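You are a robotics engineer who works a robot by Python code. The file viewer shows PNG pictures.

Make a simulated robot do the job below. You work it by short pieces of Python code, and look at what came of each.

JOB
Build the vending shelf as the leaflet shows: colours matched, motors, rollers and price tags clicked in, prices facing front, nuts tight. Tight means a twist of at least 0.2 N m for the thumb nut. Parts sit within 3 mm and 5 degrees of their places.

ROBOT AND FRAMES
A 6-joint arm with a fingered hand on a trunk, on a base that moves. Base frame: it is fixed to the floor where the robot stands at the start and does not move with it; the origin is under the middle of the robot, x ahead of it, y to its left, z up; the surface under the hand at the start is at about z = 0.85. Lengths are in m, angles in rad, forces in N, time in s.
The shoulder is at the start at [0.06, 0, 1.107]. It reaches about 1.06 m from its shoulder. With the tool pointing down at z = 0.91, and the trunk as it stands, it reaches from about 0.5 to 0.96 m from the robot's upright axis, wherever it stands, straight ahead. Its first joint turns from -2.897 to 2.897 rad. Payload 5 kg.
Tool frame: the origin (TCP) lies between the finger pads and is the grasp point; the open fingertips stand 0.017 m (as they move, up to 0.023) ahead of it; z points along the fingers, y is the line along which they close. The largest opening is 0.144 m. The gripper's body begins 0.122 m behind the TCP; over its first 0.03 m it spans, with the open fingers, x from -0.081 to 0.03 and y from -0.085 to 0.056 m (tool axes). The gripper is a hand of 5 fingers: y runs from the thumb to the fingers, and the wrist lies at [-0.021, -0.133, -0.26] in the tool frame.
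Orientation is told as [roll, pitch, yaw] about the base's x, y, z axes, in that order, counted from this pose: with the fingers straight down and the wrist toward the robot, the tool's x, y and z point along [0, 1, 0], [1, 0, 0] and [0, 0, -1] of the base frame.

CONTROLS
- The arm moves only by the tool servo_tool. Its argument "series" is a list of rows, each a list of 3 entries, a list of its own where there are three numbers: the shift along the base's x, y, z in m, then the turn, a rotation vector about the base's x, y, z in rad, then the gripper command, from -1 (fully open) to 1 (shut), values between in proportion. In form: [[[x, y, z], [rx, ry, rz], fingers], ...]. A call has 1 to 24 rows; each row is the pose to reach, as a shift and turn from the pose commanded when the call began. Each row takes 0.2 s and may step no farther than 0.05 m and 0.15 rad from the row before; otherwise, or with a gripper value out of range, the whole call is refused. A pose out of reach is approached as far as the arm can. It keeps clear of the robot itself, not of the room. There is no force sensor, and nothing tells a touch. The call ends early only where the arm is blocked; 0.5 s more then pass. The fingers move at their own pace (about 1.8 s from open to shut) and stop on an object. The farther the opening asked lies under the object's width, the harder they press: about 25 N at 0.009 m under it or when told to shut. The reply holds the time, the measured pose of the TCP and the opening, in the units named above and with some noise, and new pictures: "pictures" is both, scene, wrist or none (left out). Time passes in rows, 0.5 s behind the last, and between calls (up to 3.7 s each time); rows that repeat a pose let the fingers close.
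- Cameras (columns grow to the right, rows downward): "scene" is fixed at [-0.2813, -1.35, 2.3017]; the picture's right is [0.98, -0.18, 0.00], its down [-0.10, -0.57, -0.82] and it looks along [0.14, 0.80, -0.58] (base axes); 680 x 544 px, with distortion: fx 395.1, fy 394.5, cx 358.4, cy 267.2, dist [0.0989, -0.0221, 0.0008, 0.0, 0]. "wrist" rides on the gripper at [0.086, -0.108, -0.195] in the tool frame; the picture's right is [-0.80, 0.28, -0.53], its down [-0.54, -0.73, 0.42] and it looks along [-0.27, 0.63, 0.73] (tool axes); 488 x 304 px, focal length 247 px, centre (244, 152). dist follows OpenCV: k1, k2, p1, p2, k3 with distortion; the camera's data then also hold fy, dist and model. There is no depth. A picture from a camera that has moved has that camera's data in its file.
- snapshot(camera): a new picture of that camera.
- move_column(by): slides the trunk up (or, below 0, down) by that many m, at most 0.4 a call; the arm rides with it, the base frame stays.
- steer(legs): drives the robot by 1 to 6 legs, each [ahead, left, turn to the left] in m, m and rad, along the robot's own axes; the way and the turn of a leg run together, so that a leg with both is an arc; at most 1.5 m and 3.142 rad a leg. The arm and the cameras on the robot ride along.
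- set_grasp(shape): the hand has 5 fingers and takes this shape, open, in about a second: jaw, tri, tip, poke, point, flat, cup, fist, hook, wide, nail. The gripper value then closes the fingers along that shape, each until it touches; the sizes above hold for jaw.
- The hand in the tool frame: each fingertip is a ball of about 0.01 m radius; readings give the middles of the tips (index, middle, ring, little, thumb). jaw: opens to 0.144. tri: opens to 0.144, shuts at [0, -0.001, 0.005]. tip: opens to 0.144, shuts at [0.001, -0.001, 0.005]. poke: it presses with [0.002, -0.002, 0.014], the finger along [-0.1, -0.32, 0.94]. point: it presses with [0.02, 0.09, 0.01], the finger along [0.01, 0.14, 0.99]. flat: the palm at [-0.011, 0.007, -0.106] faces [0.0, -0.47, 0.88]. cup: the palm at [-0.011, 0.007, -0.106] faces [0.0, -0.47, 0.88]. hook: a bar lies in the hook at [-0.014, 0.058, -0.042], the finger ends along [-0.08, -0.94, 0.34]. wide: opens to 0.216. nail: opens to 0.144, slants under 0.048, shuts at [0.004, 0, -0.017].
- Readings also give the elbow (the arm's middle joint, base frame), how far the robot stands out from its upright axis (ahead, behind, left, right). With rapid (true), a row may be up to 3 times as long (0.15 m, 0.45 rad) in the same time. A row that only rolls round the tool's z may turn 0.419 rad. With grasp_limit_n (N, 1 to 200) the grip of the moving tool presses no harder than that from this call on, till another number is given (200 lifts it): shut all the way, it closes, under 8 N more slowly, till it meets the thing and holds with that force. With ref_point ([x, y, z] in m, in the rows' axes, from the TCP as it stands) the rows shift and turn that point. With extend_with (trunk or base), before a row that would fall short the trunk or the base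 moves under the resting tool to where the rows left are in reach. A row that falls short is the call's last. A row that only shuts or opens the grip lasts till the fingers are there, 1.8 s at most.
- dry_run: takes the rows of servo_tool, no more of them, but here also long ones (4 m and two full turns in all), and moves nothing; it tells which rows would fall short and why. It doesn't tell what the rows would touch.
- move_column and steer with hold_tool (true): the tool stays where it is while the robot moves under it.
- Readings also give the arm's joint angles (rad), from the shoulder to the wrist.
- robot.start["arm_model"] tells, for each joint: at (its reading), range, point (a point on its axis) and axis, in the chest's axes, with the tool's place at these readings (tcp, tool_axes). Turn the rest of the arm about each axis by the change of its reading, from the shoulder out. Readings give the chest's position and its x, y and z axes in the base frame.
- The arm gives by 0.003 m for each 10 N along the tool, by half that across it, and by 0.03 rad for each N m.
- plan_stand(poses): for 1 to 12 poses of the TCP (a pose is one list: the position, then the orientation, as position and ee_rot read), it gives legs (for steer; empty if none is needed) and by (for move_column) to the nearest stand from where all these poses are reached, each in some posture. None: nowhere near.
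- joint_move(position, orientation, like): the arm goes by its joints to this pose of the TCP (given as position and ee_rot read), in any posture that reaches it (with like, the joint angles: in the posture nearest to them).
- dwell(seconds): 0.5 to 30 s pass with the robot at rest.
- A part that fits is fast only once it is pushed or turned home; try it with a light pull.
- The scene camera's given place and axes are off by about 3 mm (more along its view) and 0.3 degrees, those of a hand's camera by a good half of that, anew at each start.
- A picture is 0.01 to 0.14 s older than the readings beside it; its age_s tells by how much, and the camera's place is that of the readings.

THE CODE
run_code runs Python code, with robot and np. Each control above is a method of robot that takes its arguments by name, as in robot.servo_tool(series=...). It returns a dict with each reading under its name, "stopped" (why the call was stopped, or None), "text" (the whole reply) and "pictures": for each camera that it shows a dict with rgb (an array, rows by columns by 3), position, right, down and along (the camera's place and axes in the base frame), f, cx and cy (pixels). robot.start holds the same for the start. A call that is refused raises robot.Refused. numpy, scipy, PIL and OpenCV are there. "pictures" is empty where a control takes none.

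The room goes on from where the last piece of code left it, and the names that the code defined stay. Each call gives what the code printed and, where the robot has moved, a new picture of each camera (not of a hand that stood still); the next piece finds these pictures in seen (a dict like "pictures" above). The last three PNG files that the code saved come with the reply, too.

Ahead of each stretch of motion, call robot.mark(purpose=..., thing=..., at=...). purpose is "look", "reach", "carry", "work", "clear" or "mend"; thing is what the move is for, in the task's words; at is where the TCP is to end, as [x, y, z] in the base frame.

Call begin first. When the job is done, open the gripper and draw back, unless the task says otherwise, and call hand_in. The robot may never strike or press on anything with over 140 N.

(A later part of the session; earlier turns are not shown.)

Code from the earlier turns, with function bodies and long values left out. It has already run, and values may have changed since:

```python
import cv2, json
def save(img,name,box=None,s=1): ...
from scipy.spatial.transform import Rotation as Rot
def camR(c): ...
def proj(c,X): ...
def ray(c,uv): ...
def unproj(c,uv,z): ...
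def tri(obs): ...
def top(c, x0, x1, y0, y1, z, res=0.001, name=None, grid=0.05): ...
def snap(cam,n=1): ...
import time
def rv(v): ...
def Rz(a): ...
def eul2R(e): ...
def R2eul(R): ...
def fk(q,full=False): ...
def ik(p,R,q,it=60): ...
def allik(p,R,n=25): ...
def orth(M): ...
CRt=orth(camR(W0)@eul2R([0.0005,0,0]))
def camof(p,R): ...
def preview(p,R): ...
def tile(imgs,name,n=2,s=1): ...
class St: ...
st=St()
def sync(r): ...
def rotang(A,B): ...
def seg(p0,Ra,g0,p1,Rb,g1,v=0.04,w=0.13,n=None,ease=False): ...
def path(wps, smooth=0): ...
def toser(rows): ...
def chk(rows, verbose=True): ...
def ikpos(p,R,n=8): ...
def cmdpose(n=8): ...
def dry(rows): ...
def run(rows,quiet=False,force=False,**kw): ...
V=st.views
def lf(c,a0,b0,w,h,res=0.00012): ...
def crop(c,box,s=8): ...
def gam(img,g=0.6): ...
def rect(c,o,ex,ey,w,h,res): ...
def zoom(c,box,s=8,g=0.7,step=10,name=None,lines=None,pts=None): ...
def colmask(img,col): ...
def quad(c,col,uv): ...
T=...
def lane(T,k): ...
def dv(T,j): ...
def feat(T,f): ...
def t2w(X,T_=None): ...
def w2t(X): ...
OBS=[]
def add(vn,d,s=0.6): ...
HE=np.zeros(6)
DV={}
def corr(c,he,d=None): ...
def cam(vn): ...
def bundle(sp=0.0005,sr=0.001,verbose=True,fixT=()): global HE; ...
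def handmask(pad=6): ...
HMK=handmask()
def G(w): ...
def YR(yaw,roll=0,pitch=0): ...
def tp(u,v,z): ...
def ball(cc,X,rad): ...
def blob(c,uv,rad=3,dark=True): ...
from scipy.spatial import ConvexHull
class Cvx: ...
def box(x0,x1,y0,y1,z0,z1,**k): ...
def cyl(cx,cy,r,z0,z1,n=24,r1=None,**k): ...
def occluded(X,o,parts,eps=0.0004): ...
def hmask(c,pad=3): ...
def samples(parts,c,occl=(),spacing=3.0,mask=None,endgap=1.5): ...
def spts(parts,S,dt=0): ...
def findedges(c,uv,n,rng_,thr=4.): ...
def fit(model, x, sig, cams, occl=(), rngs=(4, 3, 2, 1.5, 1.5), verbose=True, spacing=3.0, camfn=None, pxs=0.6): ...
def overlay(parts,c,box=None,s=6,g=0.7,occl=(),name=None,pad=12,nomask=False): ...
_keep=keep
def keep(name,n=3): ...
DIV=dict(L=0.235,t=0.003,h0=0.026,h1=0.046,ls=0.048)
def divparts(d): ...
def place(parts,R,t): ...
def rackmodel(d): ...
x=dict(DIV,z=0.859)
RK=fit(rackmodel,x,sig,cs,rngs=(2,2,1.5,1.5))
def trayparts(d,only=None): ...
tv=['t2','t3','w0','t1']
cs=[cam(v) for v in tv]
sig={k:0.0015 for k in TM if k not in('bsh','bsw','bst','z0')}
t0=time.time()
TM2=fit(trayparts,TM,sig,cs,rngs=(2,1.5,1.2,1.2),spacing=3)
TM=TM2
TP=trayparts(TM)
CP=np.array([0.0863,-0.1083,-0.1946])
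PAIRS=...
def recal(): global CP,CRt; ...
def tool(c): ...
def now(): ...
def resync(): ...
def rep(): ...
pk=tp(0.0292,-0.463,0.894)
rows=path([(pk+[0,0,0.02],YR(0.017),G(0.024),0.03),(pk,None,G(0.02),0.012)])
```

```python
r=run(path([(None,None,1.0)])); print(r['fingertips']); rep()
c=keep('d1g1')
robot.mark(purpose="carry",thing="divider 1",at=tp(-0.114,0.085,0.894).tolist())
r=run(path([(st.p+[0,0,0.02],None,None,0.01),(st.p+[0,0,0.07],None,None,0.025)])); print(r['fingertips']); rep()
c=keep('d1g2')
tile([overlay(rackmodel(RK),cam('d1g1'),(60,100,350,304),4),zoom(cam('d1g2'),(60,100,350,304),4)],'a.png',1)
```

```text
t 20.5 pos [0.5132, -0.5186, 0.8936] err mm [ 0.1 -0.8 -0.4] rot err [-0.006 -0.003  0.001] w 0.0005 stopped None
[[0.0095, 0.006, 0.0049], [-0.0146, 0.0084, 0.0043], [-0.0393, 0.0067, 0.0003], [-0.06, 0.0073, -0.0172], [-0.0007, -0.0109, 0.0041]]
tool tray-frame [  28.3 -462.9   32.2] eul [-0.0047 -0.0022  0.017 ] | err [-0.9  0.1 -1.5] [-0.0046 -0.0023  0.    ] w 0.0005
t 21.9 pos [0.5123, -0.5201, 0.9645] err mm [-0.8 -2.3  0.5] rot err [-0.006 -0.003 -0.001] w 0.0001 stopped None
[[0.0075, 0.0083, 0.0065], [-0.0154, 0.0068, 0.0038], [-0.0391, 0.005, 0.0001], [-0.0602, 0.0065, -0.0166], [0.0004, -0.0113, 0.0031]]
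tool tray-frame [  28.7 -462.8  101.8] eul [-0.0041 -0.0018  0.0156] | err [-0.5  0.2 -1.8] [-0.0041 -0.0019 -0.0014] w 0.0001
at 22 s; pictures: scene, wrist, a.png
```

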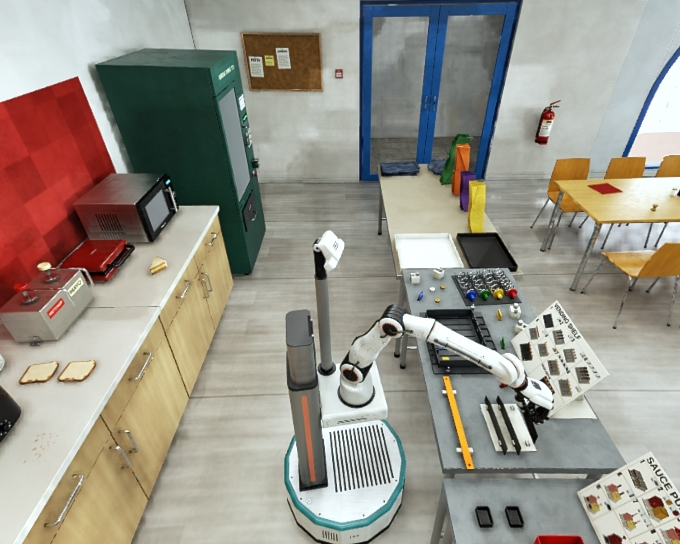

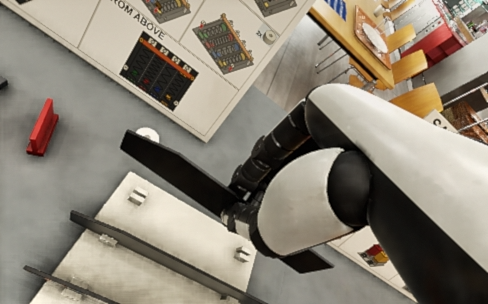

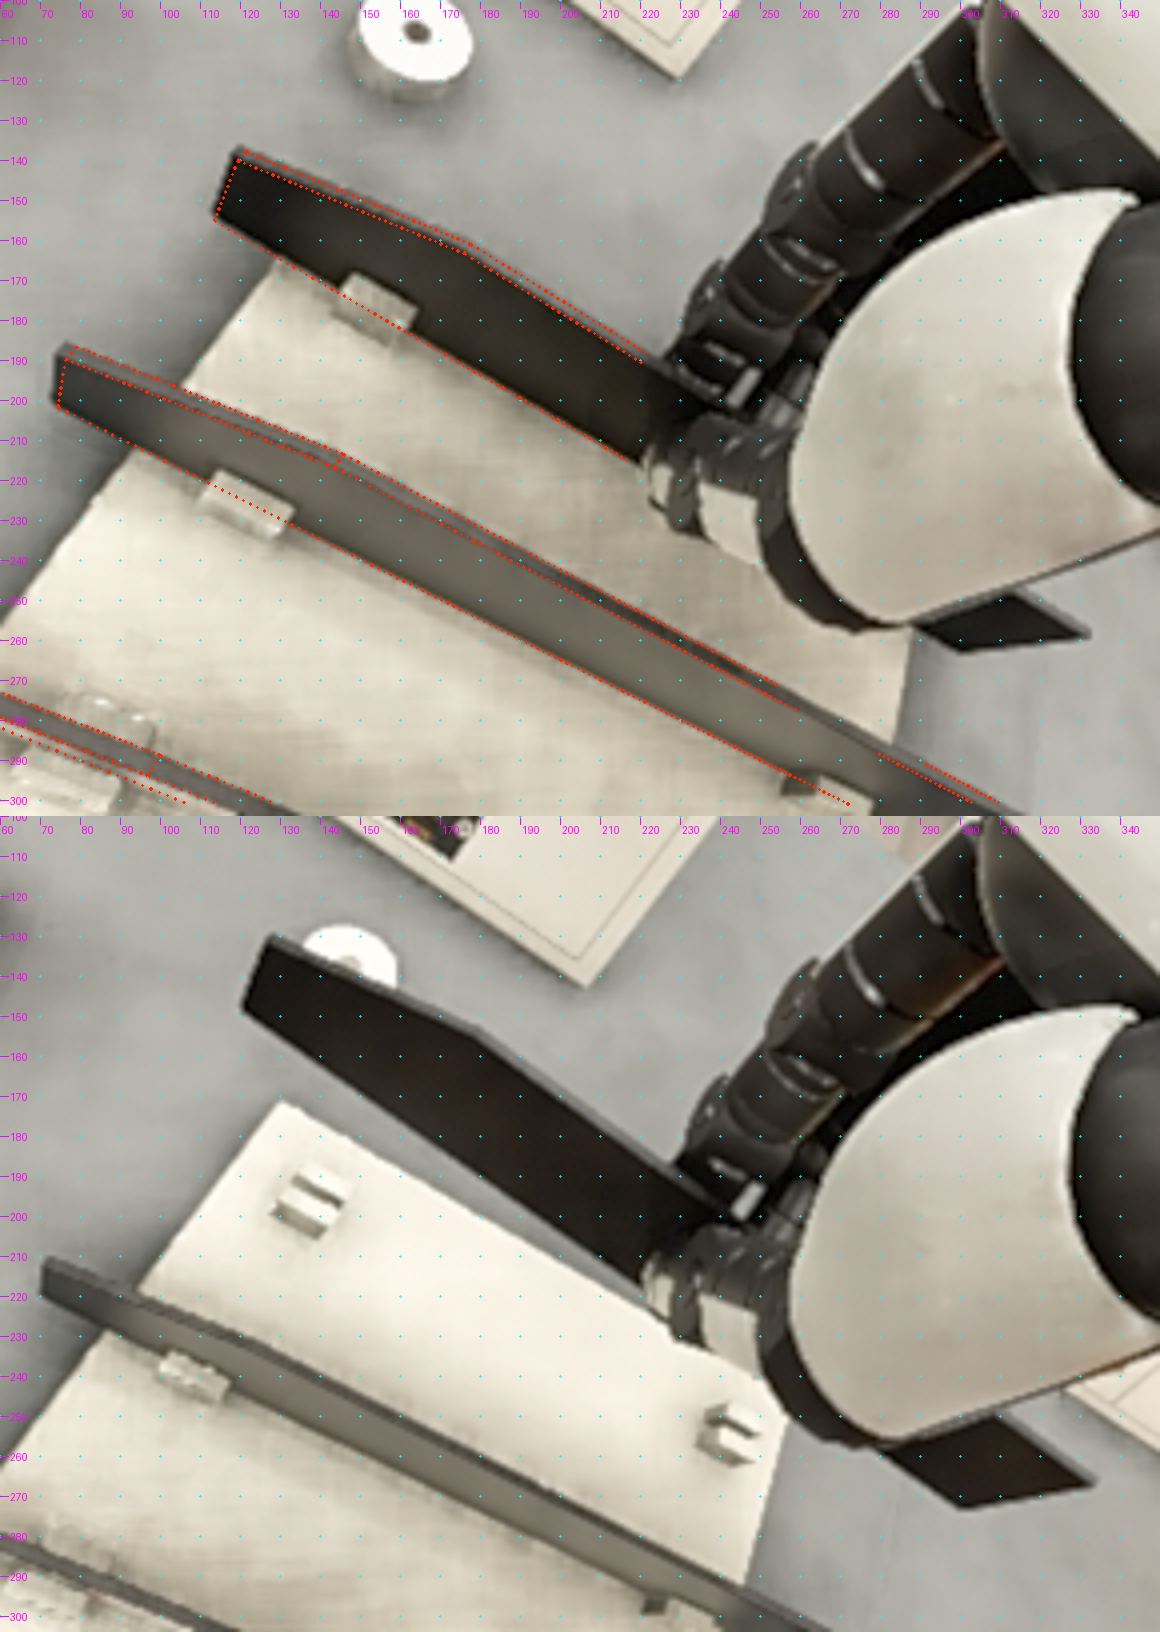

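```python
def polymask(poly,pad=3):
    m=np.zeros((304,488),np.uint8);cv2.fillPoly(m,[np.array(poly)],1);return cv2.dilate(m,np.ones((2*pad+1,2*pad+1),np.uint8))
MCL=polymask([(228,190),(232,168),(252,150),(262,135),(305,95),(320,84),(345,85),(488,145),(488,304),(410,304),(368,228),(285,257),(262,254),(250,241),(228,233),(220,222),(221,210),(235,203)],2)
def toolcam(c):
    # corrected camera expressed in the tool frame
    p,R=tool(c); k=corr(c,HE); o=dict(k); M=camR(k)@R
    o.update(position=R.T@(k['position']-p),right=M[0],down=M[1],along=M[2]); return o
def inhand(partsfn,Rn,tn,piv):
    def pose(d):
        Rr=rv([d['rx'],d['ry'],d['rz']]); return Rr@Rn, Rr@(tn-piv)+piv+[d['x'],d['y'],d['z']]
    return (lambda d: place(partsfn(d),*pose(d))),pose
# pose in the rack, in tool axes, from the closed grip before lifting
c=cam('d1g1'); c['mask']=MCL
c0=cam('d1g0'); c0['mask']=MCL|hmask(c0)*(np.arange(488)<280)
xx=dict(RK); RK1=fit(rackmodel,xx,dict(z=.001,L=.001,**{k+str(j):s for j in range(3) for k,s in dict(u=.002,v=.002,a=.01,r=.02).items()}),[cam('d1h'),c0,cam('w1')],rngs=(2,1.5,1.2))
def rackpose(d,j): return Rz(T['th']-np.pi/2+d['a%d'%j])@rv([d['r%d'%j],0,0]),tp(d['u%d'%j],d['v%d'%j],d['z'])
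p,R=tool(V['d1g1']); Rw,tw=rackpose(RK1,2); Rn,tn=R.T@Rw,R.T@(tw-p); print(Rn,tn)
DIV['L']=RK1['L']
mdl,pose=inhand(divparts,Rn,tn,np.array([-0.002,0,0.0045]))
ct=toolcam(V['d1g2']); ct['mask']=MCL
x=dict(DIV,x=0,y=0,z=0,rx=0,ry=0,rz=0.07)
H=fit(mdl,x,dict(x=.001,y=.0015,z=.0007,rx=.1,ry=.05,rz=.1),[ct],rngs=(7,5,3,2,1.5,1.2))
overlay(mdl(H),ct,(100,110,350,290),6,name='a.png',nomask=True)
```

```text
n [385, 435, 269] med res 0.26 z=856.5(0.2) L=234.1(0.4) u0=-71.2(0.2) v0=-462.7(0.3) a0=17.6(1.5) r0=-1.0(2.3) u1=-21.6(0.1) v1=-461.6(0.3) a1=17.2(0.5) r1=-20.9(1.6) u2=28.5(0.1) v2=-460.9(0.2) a2=17.8(0.9) r2=-28.9(2.8)
[[-1.      0.0009 -0.0046]
 [ 0.0008  0.9995  0.0311]
 [ 0.0047  0.0311 -0.9995]] [0.0022 0.0002 0.036 ]
n [154] med res 0.10 x=0.9(0.4) y=0.3(0.3) z=-0.8(0.5) rx=64.1(3.7) ry=-25.2(6.6) rz=98.3(3.9)
at 22 s; pictures: a.png
```

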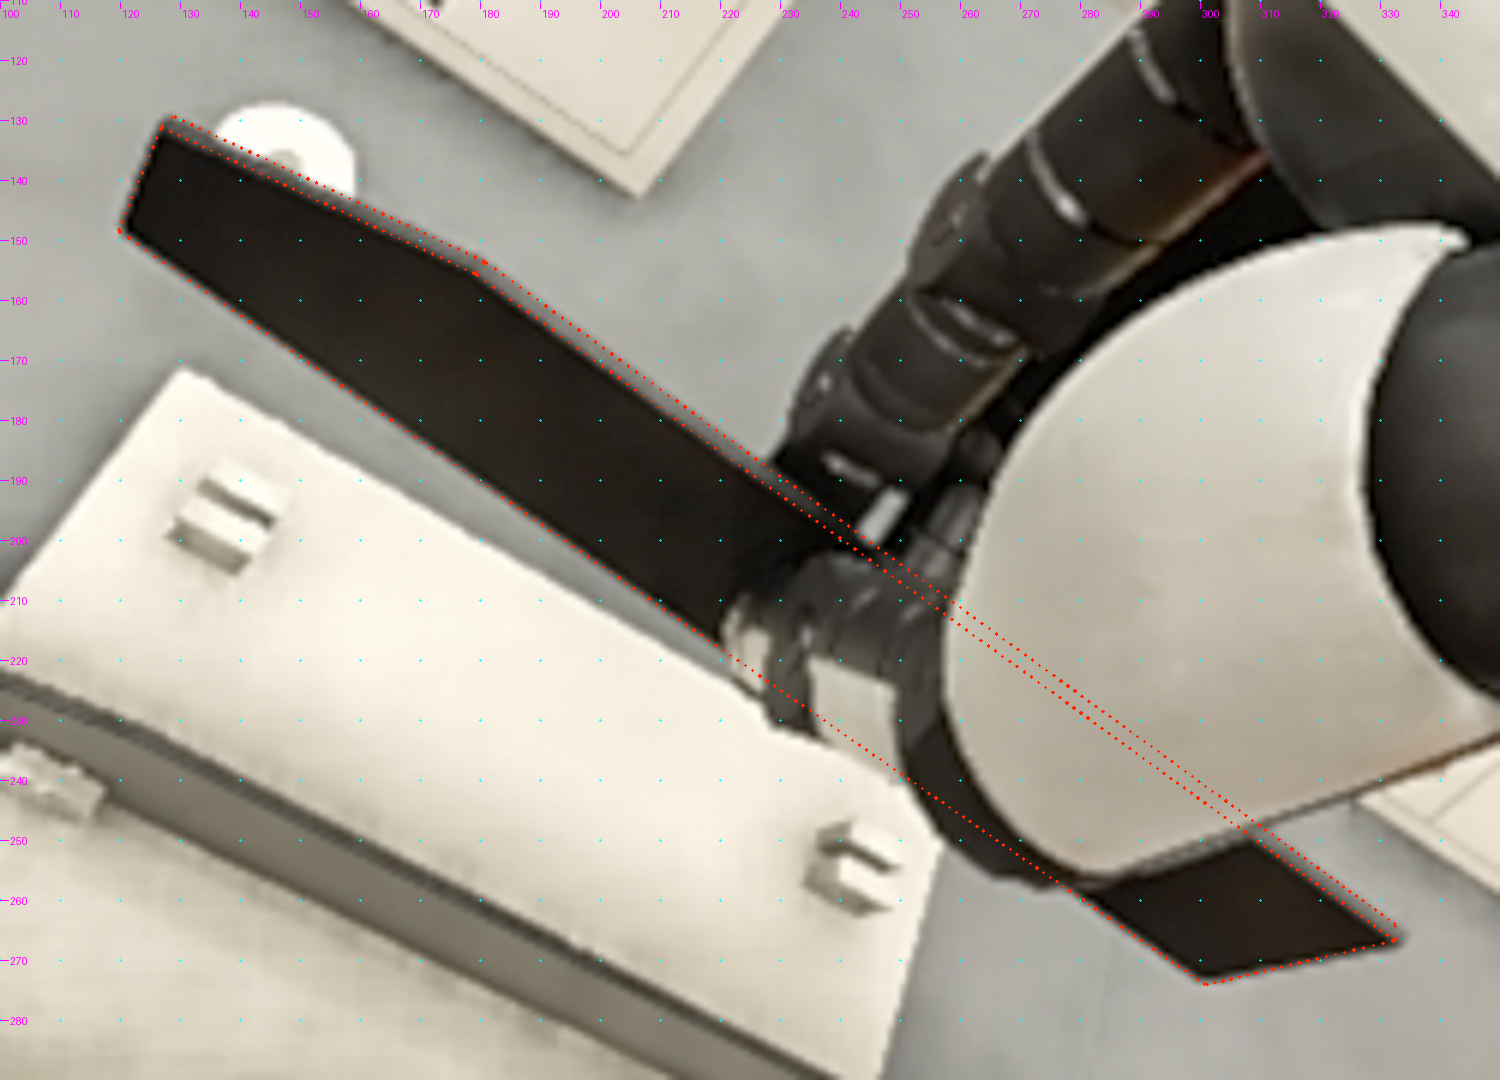

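```python
def toolfor(Rw,tw,Rh,th_):
    R=Rw@Rh.T; return tw-R@th_,R
RT=Rz(T['th'])
Rh,th_=pose(H)
pt,Rt=toolfor(RT,t2w([-0.1142,0.085,0.058]),Rh,th_); print(w2t(pt),R2eul(RT.T@Rt))
def mid(Ra,Rb,t): return rv(Rot.from_matrix(Rb@Ra.T).as_rotvec()*t)@Ra
rows=path([(tp(-0.02,-0.36,0.995),mid(st.R,Rt,0.2),None,0.045,0.14),(pt+[0,-0.06,0.035],mid(st.R,Rt,0.95),None,0.045,0.14),(pt,Rt,None,0.025,0.06)],smooth=2)
qs,bad=chk(rows)
r=run(rows+[rows[-1]]*2); rep()
c=keep('d1p0')
def locate(vn,parts=None,mask=None,occl=(),rngs=(3,2,1.5,1.2),verbose=True,sp=0.002,sr=0.004):
    # correct this view's camera against the tray
    c=corr(V[vn],HE); c['mask']=hmask(c) if mask is None else mask
    parts=parts or TP
    def cf(d,i): return corr(c,np.zeros(6),np.array([d[k] for k in 'abcdef']))
    d=fit(lambda d:parts,dict(zip('abcdef',np.zeros(6))),dict(zip('abcdef',[sp]*3+[sr]*3)),[c],occl=occl,rngs=rngs,camfn=cf,verbose=verbose)
    return np.array([d[k] for k in 'abcdef'])
p,R=tool(c); held=place(divparts(DIV),R@Rh,R@th_+p)
overlay(TP+held,cam('d1p0'),(0,0,400,304),4,0.6,name='a.png')
```

```text
[-0.1111  0.083   0.0931] [ 0.0143 -0.0957  1.6681]
rows 15 bad [] maxdq [0.07 0.06 0.   0.06 0.05 0.05 0.13] 
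 qend [-0.16  0.36  0.    1.5   0.35  1.47 -2.04] min|q5| 0.92 qmin [-0.16  0.13  0.    1.45  0.15  0.92 -2.04] qmax [ 0.6   0.36  0.    1.68  0.35  1.52 -0.92]
t 26.0 pos [0.4529, 0.0411, 0.9531] err mm [ 1.  -1.5 -0.4] rot err [ 0.003 -0.001 -0.001] w 0.0001 stopped None
tool tray-frame [-109.8   82.    92.7] eul [ 0.0126 -0.0995  1.6674] | err [ 1.3 -1.  -0.5] [ 0.0039 -0.0014 -0.0009] w 0.0001
at 26 s; pictures: scene, wrist, a.png
```

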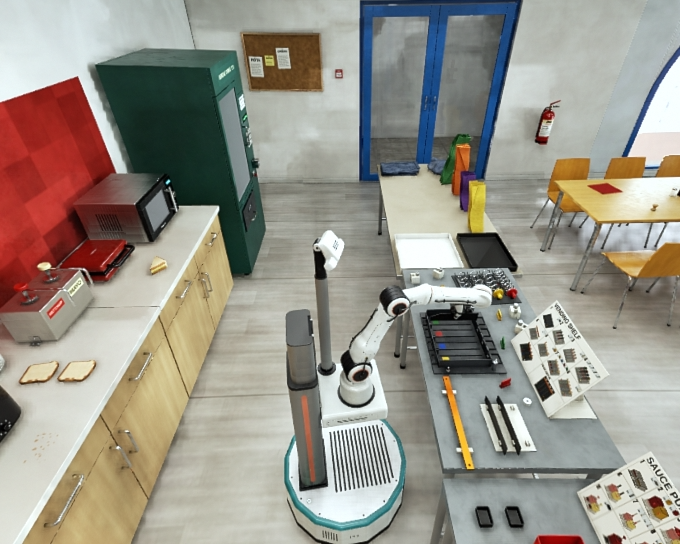

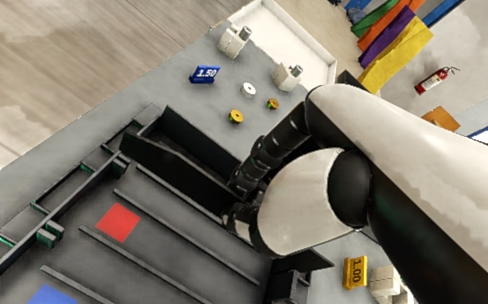

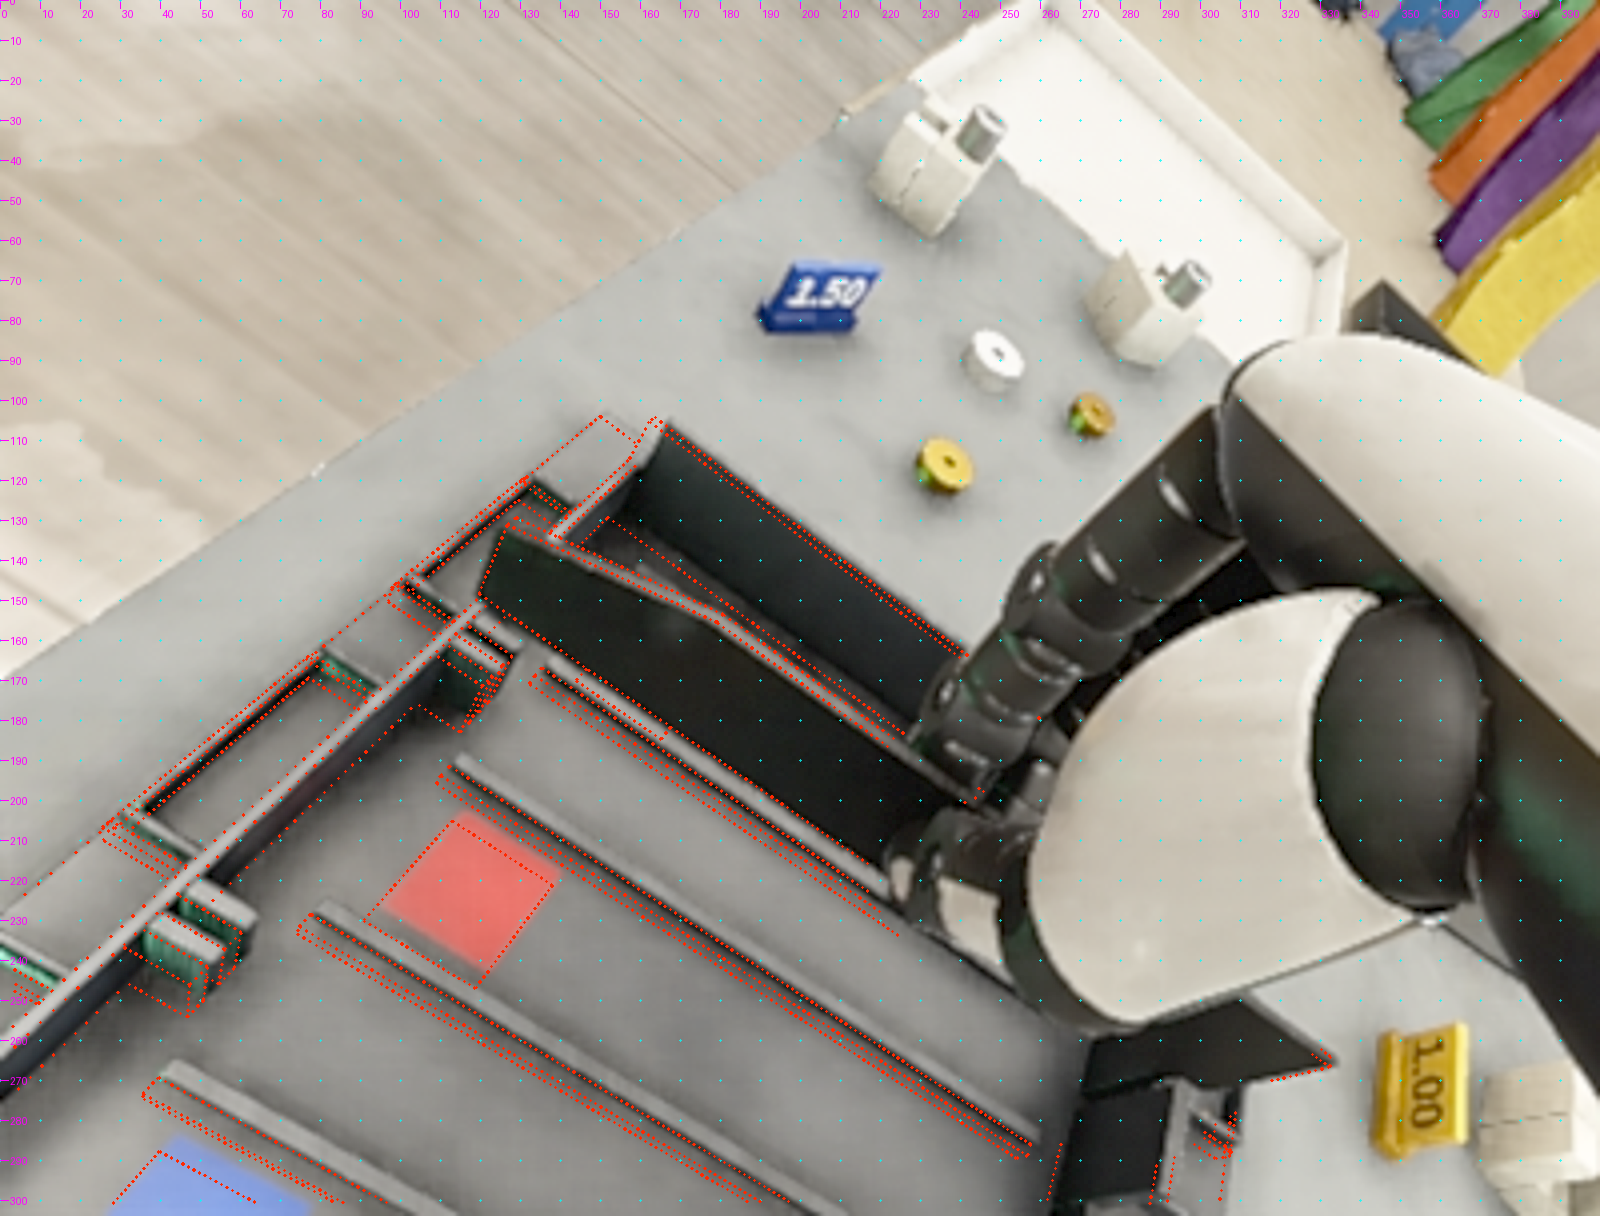

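```python
def addsq(vn,col,uv):
    q=quad(V[vn],col,uv); k='grby'.index(col)
    for a,b in [(-1,-1),(1,-1),(1,1),(-1,1)]:
        e=proj(cam(vn),t2w(feat(T,('sq',k,a,b)))); OBS.append((vn,('sq',k,a,b),tuple(q[np.argmin(np.linalg.norm(q-e,axis=1))]),0.25))
addsq('d1p0','r',(118,222))
add('d1p0',{('rf',1,1):(114,189),('rf',1,-1):(80,225.5),('rf',2,1):(42,266),('rf',0,-1):(136,164.3),('sw0',1):(167,105),('br',1,1):(63,230),('br',1,-1):(54.5,238.5),('sq',2,-1,1):(44,283.5)},0.8)
HE0=HE.copy()
FX=bundle(sp=0.0003,sr=0.0007)
```

```text
rms px 0.40346894338631506 cost 95.54857420274288
x0=549.1(0.5) y0=-53.0(0.4) z0=860.4(1.0) th=-143.6(1.1) p=85.1(0.1) squ=-189.9(0.3) sqh=15.1(0.1) ru1=-15.0(0.3) ru0=-214.5(0.4) rv=23.1(0.2) rh=5.4(0.5) nw=10.2(0.2) sw=2.7(0.2) wh=46.2(0.5) nh=16.7(0.7) pu1=60.6(0.3) pv=26.0(0.2) ph=7.6(0.7) bu=-219.4(0.4) bv=3.9(0.2) bh=27.4(0.8) fu=-232.6(0.4) tu0=-257.8(0.4) tv=27.3(0.3) tph=7.5(0.9) b0=-260.3(0.7) b1=63.0(1.5) bw=205.0(0.5) pinu=-194.9(5.1) pinv=191.5(4.1) pinh=22.2(10.4) colh=4.1(10.9) su=12.1(1.3) sv=188.3(0.7) sh=67.6(1.8) poh=49.7(1.9) swv=171.8(0.4) swh=48.9(0.9) swu0=-232.9(0.5) swu1=11.1(1.9)
HE [-1.06 -1.03 -0.15 -1.16 -2.14 -0.79] [0.99 0.64 0.72 1.26 1.27 1.11]
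d1h [-0.12 -0.54 -0.1  -0.64  0.24 -0.09]
d1p0 [-0.02 -0.07 -0.07 -0.06  0.04  0.09]
l2 [ 0.11  0.21  0.1   0.12 -0.25  0.37]
t1 [-0.05  0.05 -0.27 -0.09  0.47  0.33]
t2 [-0.14 -0.6   0.31 -0.73  0.2  -0.27]
t3 [ 0.19  0.4  -0.09  0.23 -0.27 -0.1 ]
w0 [-0.01  0.19  0.01  0.48  0.26 -0.48]
w1 [ 0.05  0.13  0.13  0.31 -0.44  0.39]
[('d1p0', ('rf', 0, -1), [1.3, 1.2]), ('t3', ('st', 2, 1), [-1.3, -0.2]), ('w0', ('sb', 2), [-0.6, 1.6])]
at 26 s; pictures: none, as the robot has not moved
```

```python
def heldmask(vn,parts,base,pad=2):
    c=cam(vn); m=base.copy()
    for q in parts:
        uv=proj(c,q.v); cv2.fillConvexPoly(m,cv2.convexHull(np.round(uv).astype(np.int32)),1)
    return cv2.dilate(m,np.ones((2*pad+1,2*pad+1),np.uint8))
V['d1p0']['mask']=heldmask('d1p0',held,MCL)
HK=['hx','hy','hz','ha','hb','hc']
def jointfit(views,dims=(),sp=0.00025,sr=0.0005,rngs=(2,1.5,1.2,1.2),fscale=None):
    global HE,TP
    x=dict(TM); x.update({k:T[k] for k in('x0','y0','z0','th')}); x.update(zip(HK,HE)); x['fs']=0
    sig=dict(x0=.002,y0=.002,z0=.002,th=.003); sig.update(zip(HK,[.001]*3+[.002]*3)); sig.update({k:.001 for k in dims})
    if fscale: sig['fs']=fscale
    for v in views:
        for k,s in zip('abcdef',[sp]*3+[sr]*3): x[v+k]=0; sig[v+k]=s
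    cache={}
    def model(d):
        key=tuple(d[k] for k in TM)
        if key not in cache:
            if len(cache)>50: cache.clear()
            cache[key]=trayparts(d)
        return cache[key]
    def cf(d,i):
        c=corr(V[views[i]],np.array([d[k] for k in HK]),np.array([d[views[i]+k] for k in 'abcdef'])); c['f']=c['f']*(1+d['fs']); return c
    d=fit(model,x,sig,[V[v] for v in views],rngs=rngs,camfn=cf,spacing=4,verbose=True)
    return d
def accept(d,views):
    global HE,TP
    HE=np.array([d[k] for k in HK]); TM.update({k:d[k] for k in TM}); T.update({k:d[k] for k in('x0','y0','z0','th')}); TP=trayparts(TM)
    globals()['RT']=Rz(T['th'])
    DV.clear()
    for v in views: DV[v]=np.array([d[v+k] for k in 'abcdef'])
tv=['t2','t3','w0','t1','d1p0']
dims=['p','b0','swv','swh','fu','ft','fh','bu','bg','rt','bh','ru0','ru1','rv','rw','rh','wt','wh','nw','nh','sw','tu0','tu1','tv','tt','tph','squ','sqh']
dJ=jointfit(tv,dims,fscale=0.003)
dJ=jointfit(tv,dims)
accept(dJ,tv)
overlay(TP+held,cam('d1p0'),(0,90,340,304),5,0.6,name='a.png')
```

```text
n [1675, 1103, 865, 479, 932] med res 0.19 x0=548.5(0.3) y0=-53.1(0.3) z0=860.2(0.7) th=-143.8(0.7) hx=-0.9(0.6) hy=-0.4(0.3) hz=0.6(0.6) ha=-0.7(0.7) hb=-4.2(0.7) hc=0.4(0.6) p=85.0(0.0) b0=-259.3(0.1) swv=171.4(0.1) swh=48.1(0.2) fu=-232.3(0.1) ft=2.7(0.1) fh=29.4(0.2) bu=-218.7(0.2) bg=2.1(0.1) rt=3.8(0.1) bh=29.1(0.3) ru0=-214.0(0.2) ru1=-14.1(0.2) rv=23.0(0.0) rw=1.7(0.0) rh=5.6(0.1) wt=5.3(0.1) wh=47.9(0.2) nw=10.4(0.1) nh=17.6(0.4) sw=2.2(0.1) tu0=-255.7(0.1) tu1=-238.2(0.1) tv=26.6(0.1) tt=2.0(0.1) tph=8.3(0.2) squ=-189.2(0.1) sqh=15.4(0.1) fs=0.9(0.9) t2a=-0.0(0.2) t2b=-0.5(0.2) t2c=0.8(0.2) t2d=-0.8(0.4) t2e=-0.2(0.4) t2f=0.2(0.3) t3a=0.0(0.2) t3b=0.1(0.2) t3c=-0.4(0.2) t3d=0.3(0.4) t3e=0.1(0.4) t3f=-0.1(0.4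) w0a=0.1(0.2) w0b=0.2(0.2) w0c=0.1(0.2) w0d=0.3(0.4) w0e=-0.0(0.4) w0f=-0.1(0.4) t1a=-0.0(0.2) t1b=0.1(0.2) t1c=-0.1(0.2) t1d=0.0(0.4) t1e=0.2(0.4) t1f=0.0(0.4) d1p0a=-0.0(0.2) d1p0b=0.0(0.2) d1p0c=-0.4(0.2) d1p0d=-0.0(0.5) d1p0e=0.3(0.5) d1p0f=0.2(0.4)
n [1676, 1105, 866, 482, 937] med res 0.19 x0=548.5(0.3) y0=-53.1(0.3) z0=860.3(0.7) th=-143.9(0.7) hx=-0.8(0.6) hy=-0.5(0.3) hz=0.8(0.5) ha=-0.8(0.6) hb=-4.2(0.7) hc=0.4(0.6) p=85.0(0.0) b0=-259.3(0.1) swv=171.4(0.1) swh=48.1(0.2) fu=-232.3(0.1) ft=2.7(0.1) fh=29.4(0.2) bu=-218.7(0.2) bg=2.0(0.1) rt=3.8(0.1) bh=29.1(0.3) ru0=-214.0(0.2) ru1=-14.1(0.2) rv=23.0(0.0) rw=1.7(0.0) rh=5.6(0.1) wt=5.3(0.1) wh=47.9(0.2) nw=10.4(0.1) nh=17.6(0.4) sw=2.3(0.1) tu0=-255.7(0.1) tu1=-238.2(0.1) tv=26.6(0.1) tt=1.9(0.1) tph=8.3(0.2) squ=-189.2(0.1) sqh=15.4(0.1) t2a=-0.0(0.2) t2b=-0.5(0.2) t2c=0.8(0.2) t2d=-0.8(0.4) t2e=-0.2(0.4) t2f=0.2(0.3) t3a=0.0(0.2) t3b=0.1(0.2) t3c=-0.4(0.2) t3d=0.2(0.4) t3e=0.1(0.4) t3f=-0.1(0.4) w0a=0.1(0.2) w0b=0.2(0.2) w0c=0.1(0.2) w0d=0.3(0.4) w0e=-0.0(0.4) w0f=-0.2(0.4) t1a=-0.1(0.2) t1b=0.1(0.2) t1c=-0.1(0.2) t1d=0.0(0.4) t1e=0.2(0.4) t1f=-0.0(0.4) d1p0a=-0.0(0.2) d1p0b=0.0(0.2) d1p0c=-0.4(0.2) d1p0d=0.0(0.5) d1p0e=0.3(0.5) d1p0f=0.2(0.4)
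at 26 s; pictures: a.png
```

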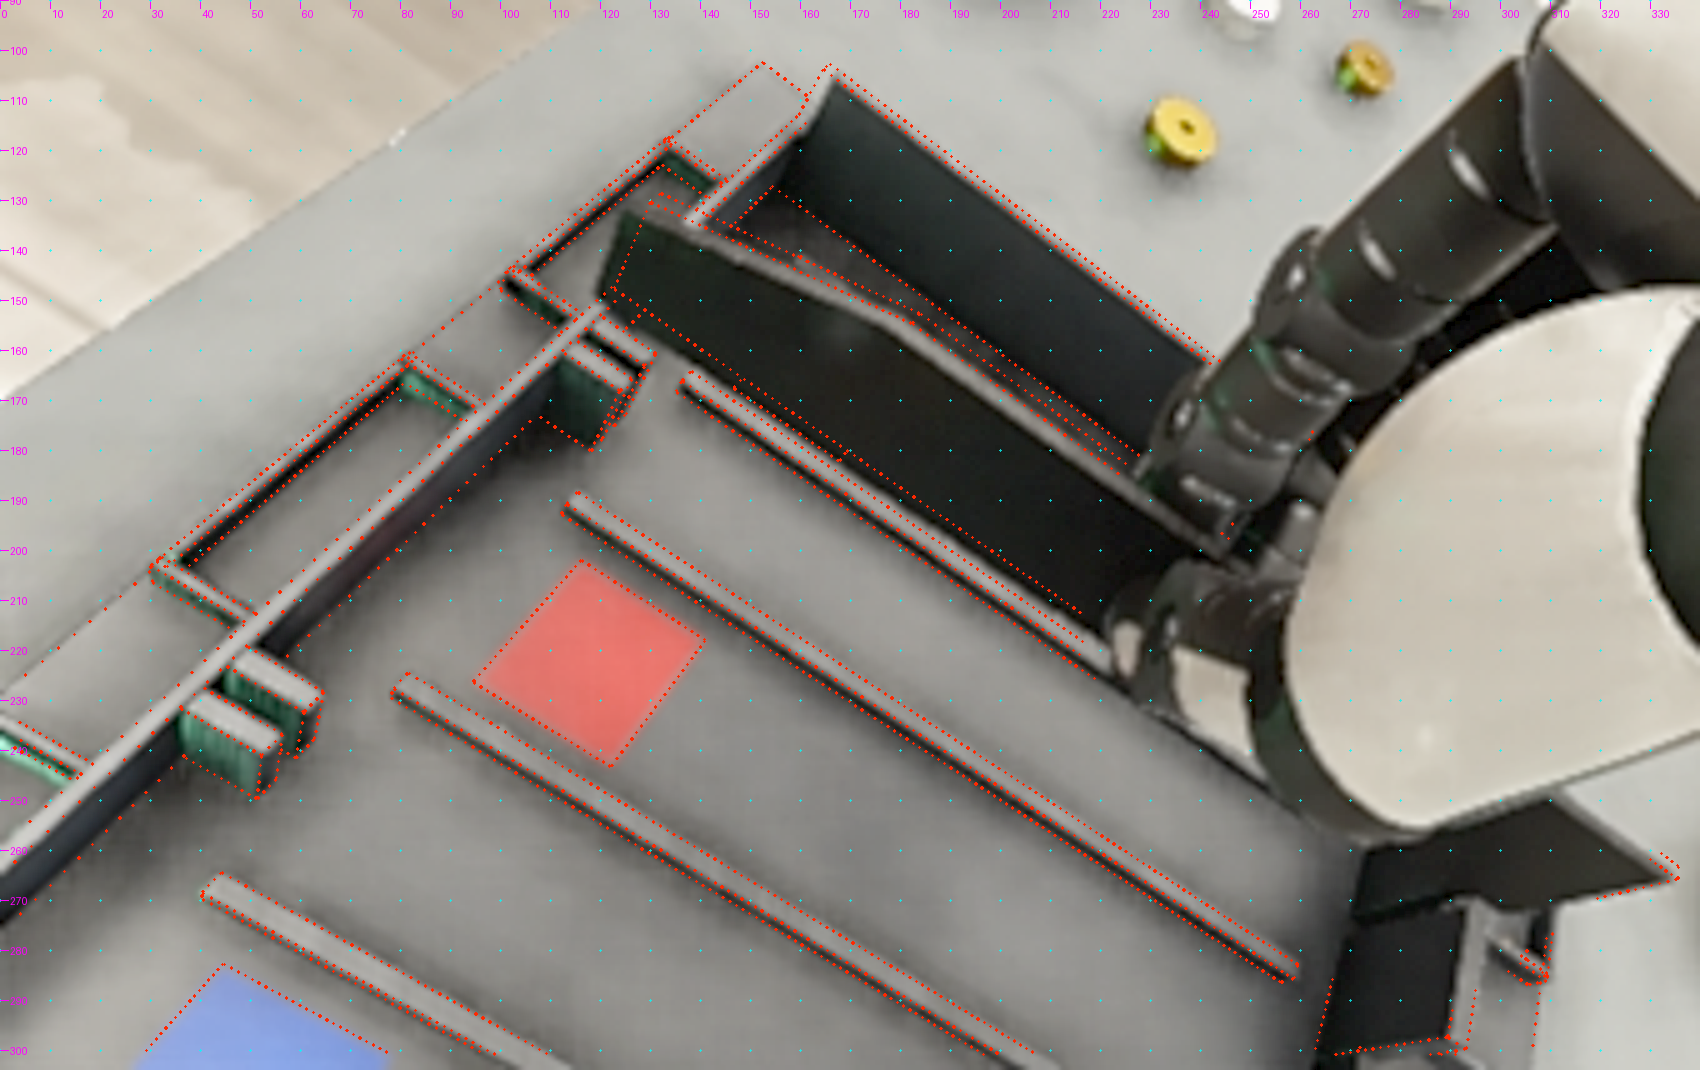

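```python
c0=cam('d1g0'); c0['mask']=MCL|hmask(c0)*(np.arange(488)<280)
xx=dict(RK1)
RK1=fit(rackmodel,xx,dict(z=.002,L=.001,h0=.001,h1=.001,t=.0003,ls=.002,**{k+str(j):s for j in range(3) for k,s in dict(u=.002,v=.002,a=.01,r=.02).items()}),[cam('d1h'),c0,cam('w1'),cam('w0'),cam('t1')],rngs=(3,2,1.5,1.2))
DIV.update({k:RK1[k] for k in DIV})
p,R=tool(V['d1g1']); Rw,tw=rackpose(RK1,2); Rn,tn=R.T@Rw,R.T@(tw-p); print(tn)
mdl,pose=inhand(divparts,Rn,tn,np.array([-0.002,0,0.0045]))
def fithand(vn,H,mask=MCL,sig=dict(x=.0005,y=.001,z=.0004,rx=.1,ry=.05,rz=.1),rngs=(3,2,1.5,1.2),reset='xyz',occl=()):
    ct=toolcam(V[vn]); ct['mask']=mask; x=dict(H); x.update({k:0 for k in reset})
    return fit(mdl,x,sig,[ct],rngs=rngs,occl=occl),ct
def ends(vn,H):
    Rh,th_=pose(H); c=cam(vn); ct=toolcam(V[vn]); Rw=camR(c).T@camR(ct); pw=c['position']-Rw@ct['position']
    Rp,tp_=Rw@Rh,Rw@th_+pw
    print('front',(w2t(tp_-Rp[:,0]*DIV['L']/2)*1000).round(1),'rear',(w2t(tp_+Rp[:,0]*DIV['L']/2)*1000).round(1),'rot',Rot.from_matrix(RT.T@Rp).as_rotvec().round(4))
    return Rp,tp_
H.update(DIV)
H1,ct=fithand('d1g2',H)
H2,ct=fithand('d1p0',H1)
ends('d1p0',H1); ends('d1p0',H2)
overlay(mdl(H2),ct,(100,110,350,290),6,0.5,name='a.png',nomask=True)
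```

```text
n [381, 442, 270, 95, 142] med res 0.27 z=854.8(0.2) L=234.6(0.4) h0=28.9(0.3) h1=44.2(0.3) t=2.8(0.0) ls=46.8(0.4) u0=-70.6(0.2) v0=-463.0(0.3) a0=17.9(1.5) r0=-7.2(2.4) u1=-20.6(0.1) v1=-462.0(0.3) a1=17.8(0.5) r1=-25.7(2.4) u2=29.5(0.1) v2=-460.8(0.2) a2=17.8(1.0) r2=-36.0(4.2)
[ 0.0044 -0.0011  0.0377]
n [152] med res 0.10 x=0.2(0.3) y=0.7(0.2) z=-0.3(0.3) rx=74.0(3.5) ry=-24.0(5.5) rz=98.3(3.2)
n [145] med res 0.17 x=0.4(0.4) y=0.6(0.2) z=-0.4(0.3) rx=82.8(3.9) ry=-22.3(5.8) rz=87.3(3.5)
front [-230.    80.8   55. ] rear [ 4.6 80.7 55. ] rot [-0.0131 -0.0003 -0.0006]
front [-230.2   79.    55.1] rear [ 4.4 81.5 55. ] rot [-0.0219  0.0001  0.0105]
at 26 s; pictures: a.png
```

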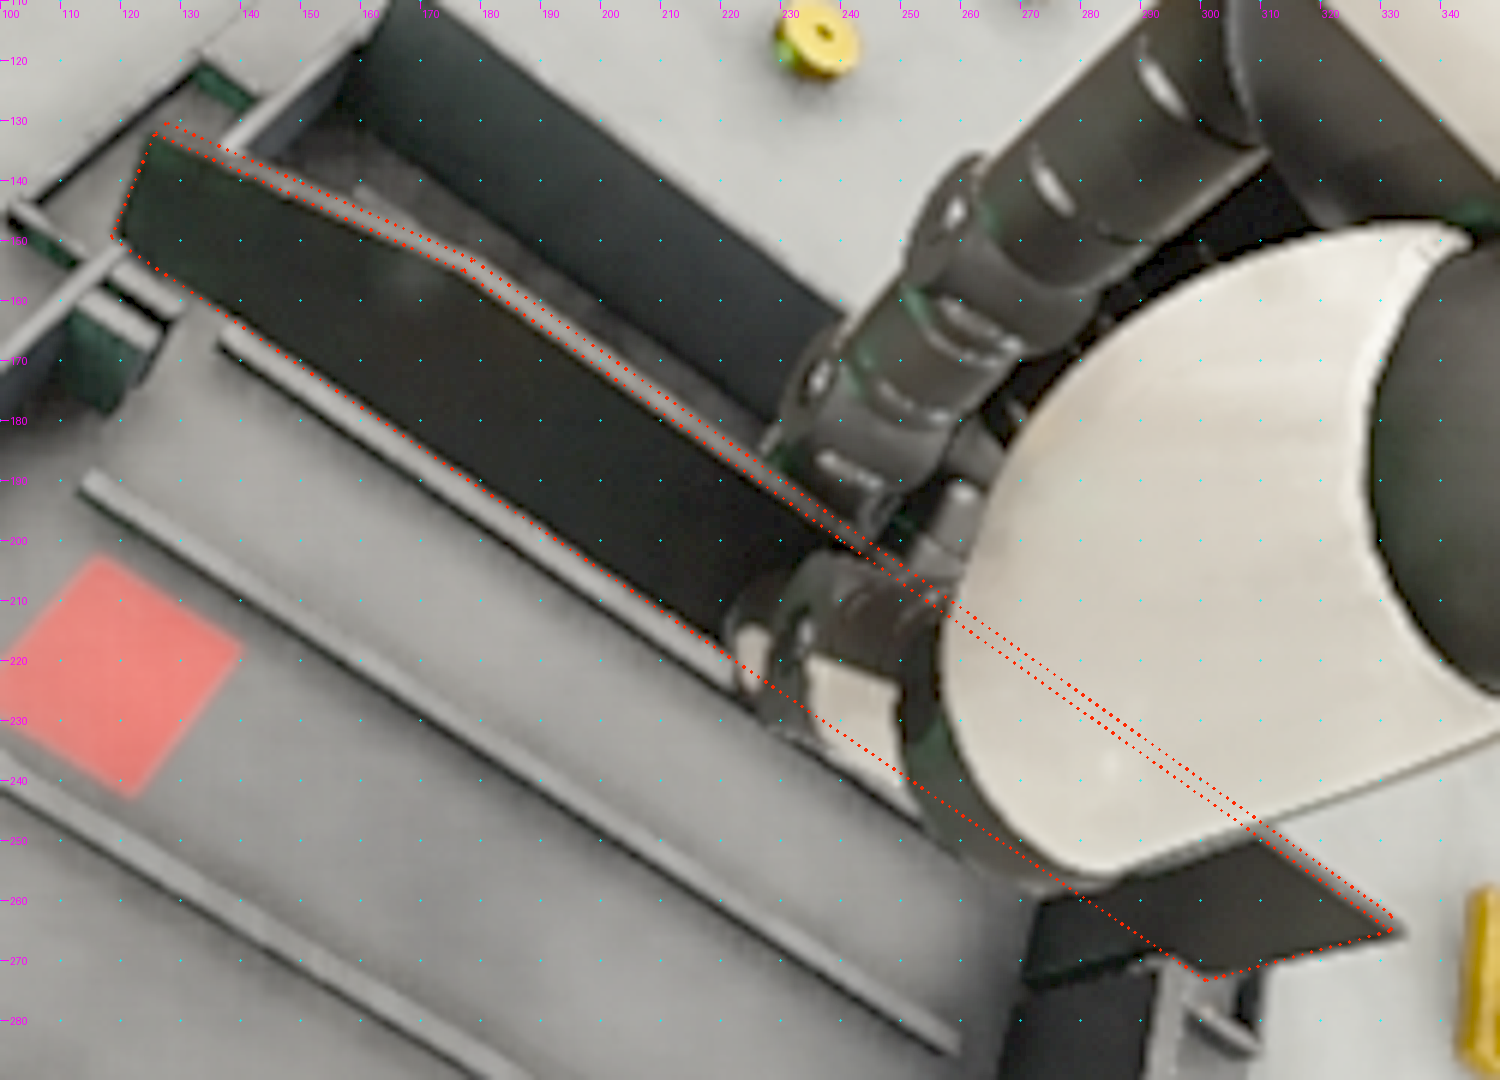

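```python
def delta(Rp,tp_,Rw,tw):
    D=Rw@Rp.T; return tw+D@(st.p-tp_),D@st.R
Rp,tp_=ends('d1p0',H2)
pt,Rt=delta(Rp,tp_,RT,t2w([-0.1137,0.085,0.0505]))
rows=path([(pt,Rt,None,0.004)]); r=run(rows+[rows[-1]]); rep()
def divcheck(vn,H,show=True,rngs=(2,1.5,1.2),box=((90,115,170,190),(255,235,345,304))):
    c=keep(vn)
    H,ct=fithand(vn,H,rngs=rngs); Rp,tp_=ends(vn,H); held=place(divparts(DIV),Rp,tp_)
    V[vn]['mask']=heldmask(vn,held,MCL)
    DV[vn]=locate(vn,mask=V[vn]['mask'],rngs=(2,1.5,1.2),sp=0.0004,sr=0.0007)
    Rp,tp_=ends(vn,H); held=place(divparts(DIV),Rp,tp_)
    if show: tile([zoom(cam(vn),b,9,0.5) for b in box]+[overlay(TP+held,cam(vn),b,9,0.5,nomask=True) for b in box],'a.png',2)
    return H,Rp,tp_
H3,Rp,tp_=divcheck('d1p1',H2)
```

```text
front [-230.2   79.    55.1] rear [ 4.4 81.5 55. ] rot [-0.0219  0.0001  0.0105]
t 27.0 pos [0.4507, 0.0441, 0.9495] err mm [-0.9 -2.4  0.5] rot err [-0.001 -0.002  0.001] w 0.0001 stopped None
tool tray-frame [-109.9   83.5   87.7] eul [ 0.0118 -0.1158  1.6599] | err [ 0.2 -1.2 -1. ] [-0.0017 -0.0005  0.0008] w 0.0001
n [132] med res 0.38 x=-0.2(0.4) y=-0.7(0.2) z=-0.0(0.4) rx=89.1(5.1) ry=-13.5(7.0) rz=70.6(4.4)
front [-231.5   80.9   50.9] rear [ 3.1 85.3 49. ] rot [-0.0121  0.0078  0.0189]
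n [1105] med res 0.17 a=-0.1(0.2) b=0.1(0.1) c=0.3(0.1) d=0.7(0.6) e=0.5(0.5) f=-0.1(0.3)
front [-231.7   81.1   51.3] rear [ 2.9 85.5 49.3] rot [-0.0115  0.0084  0.0188]
at 27 s; pictures: scene, wrist, a.png
```

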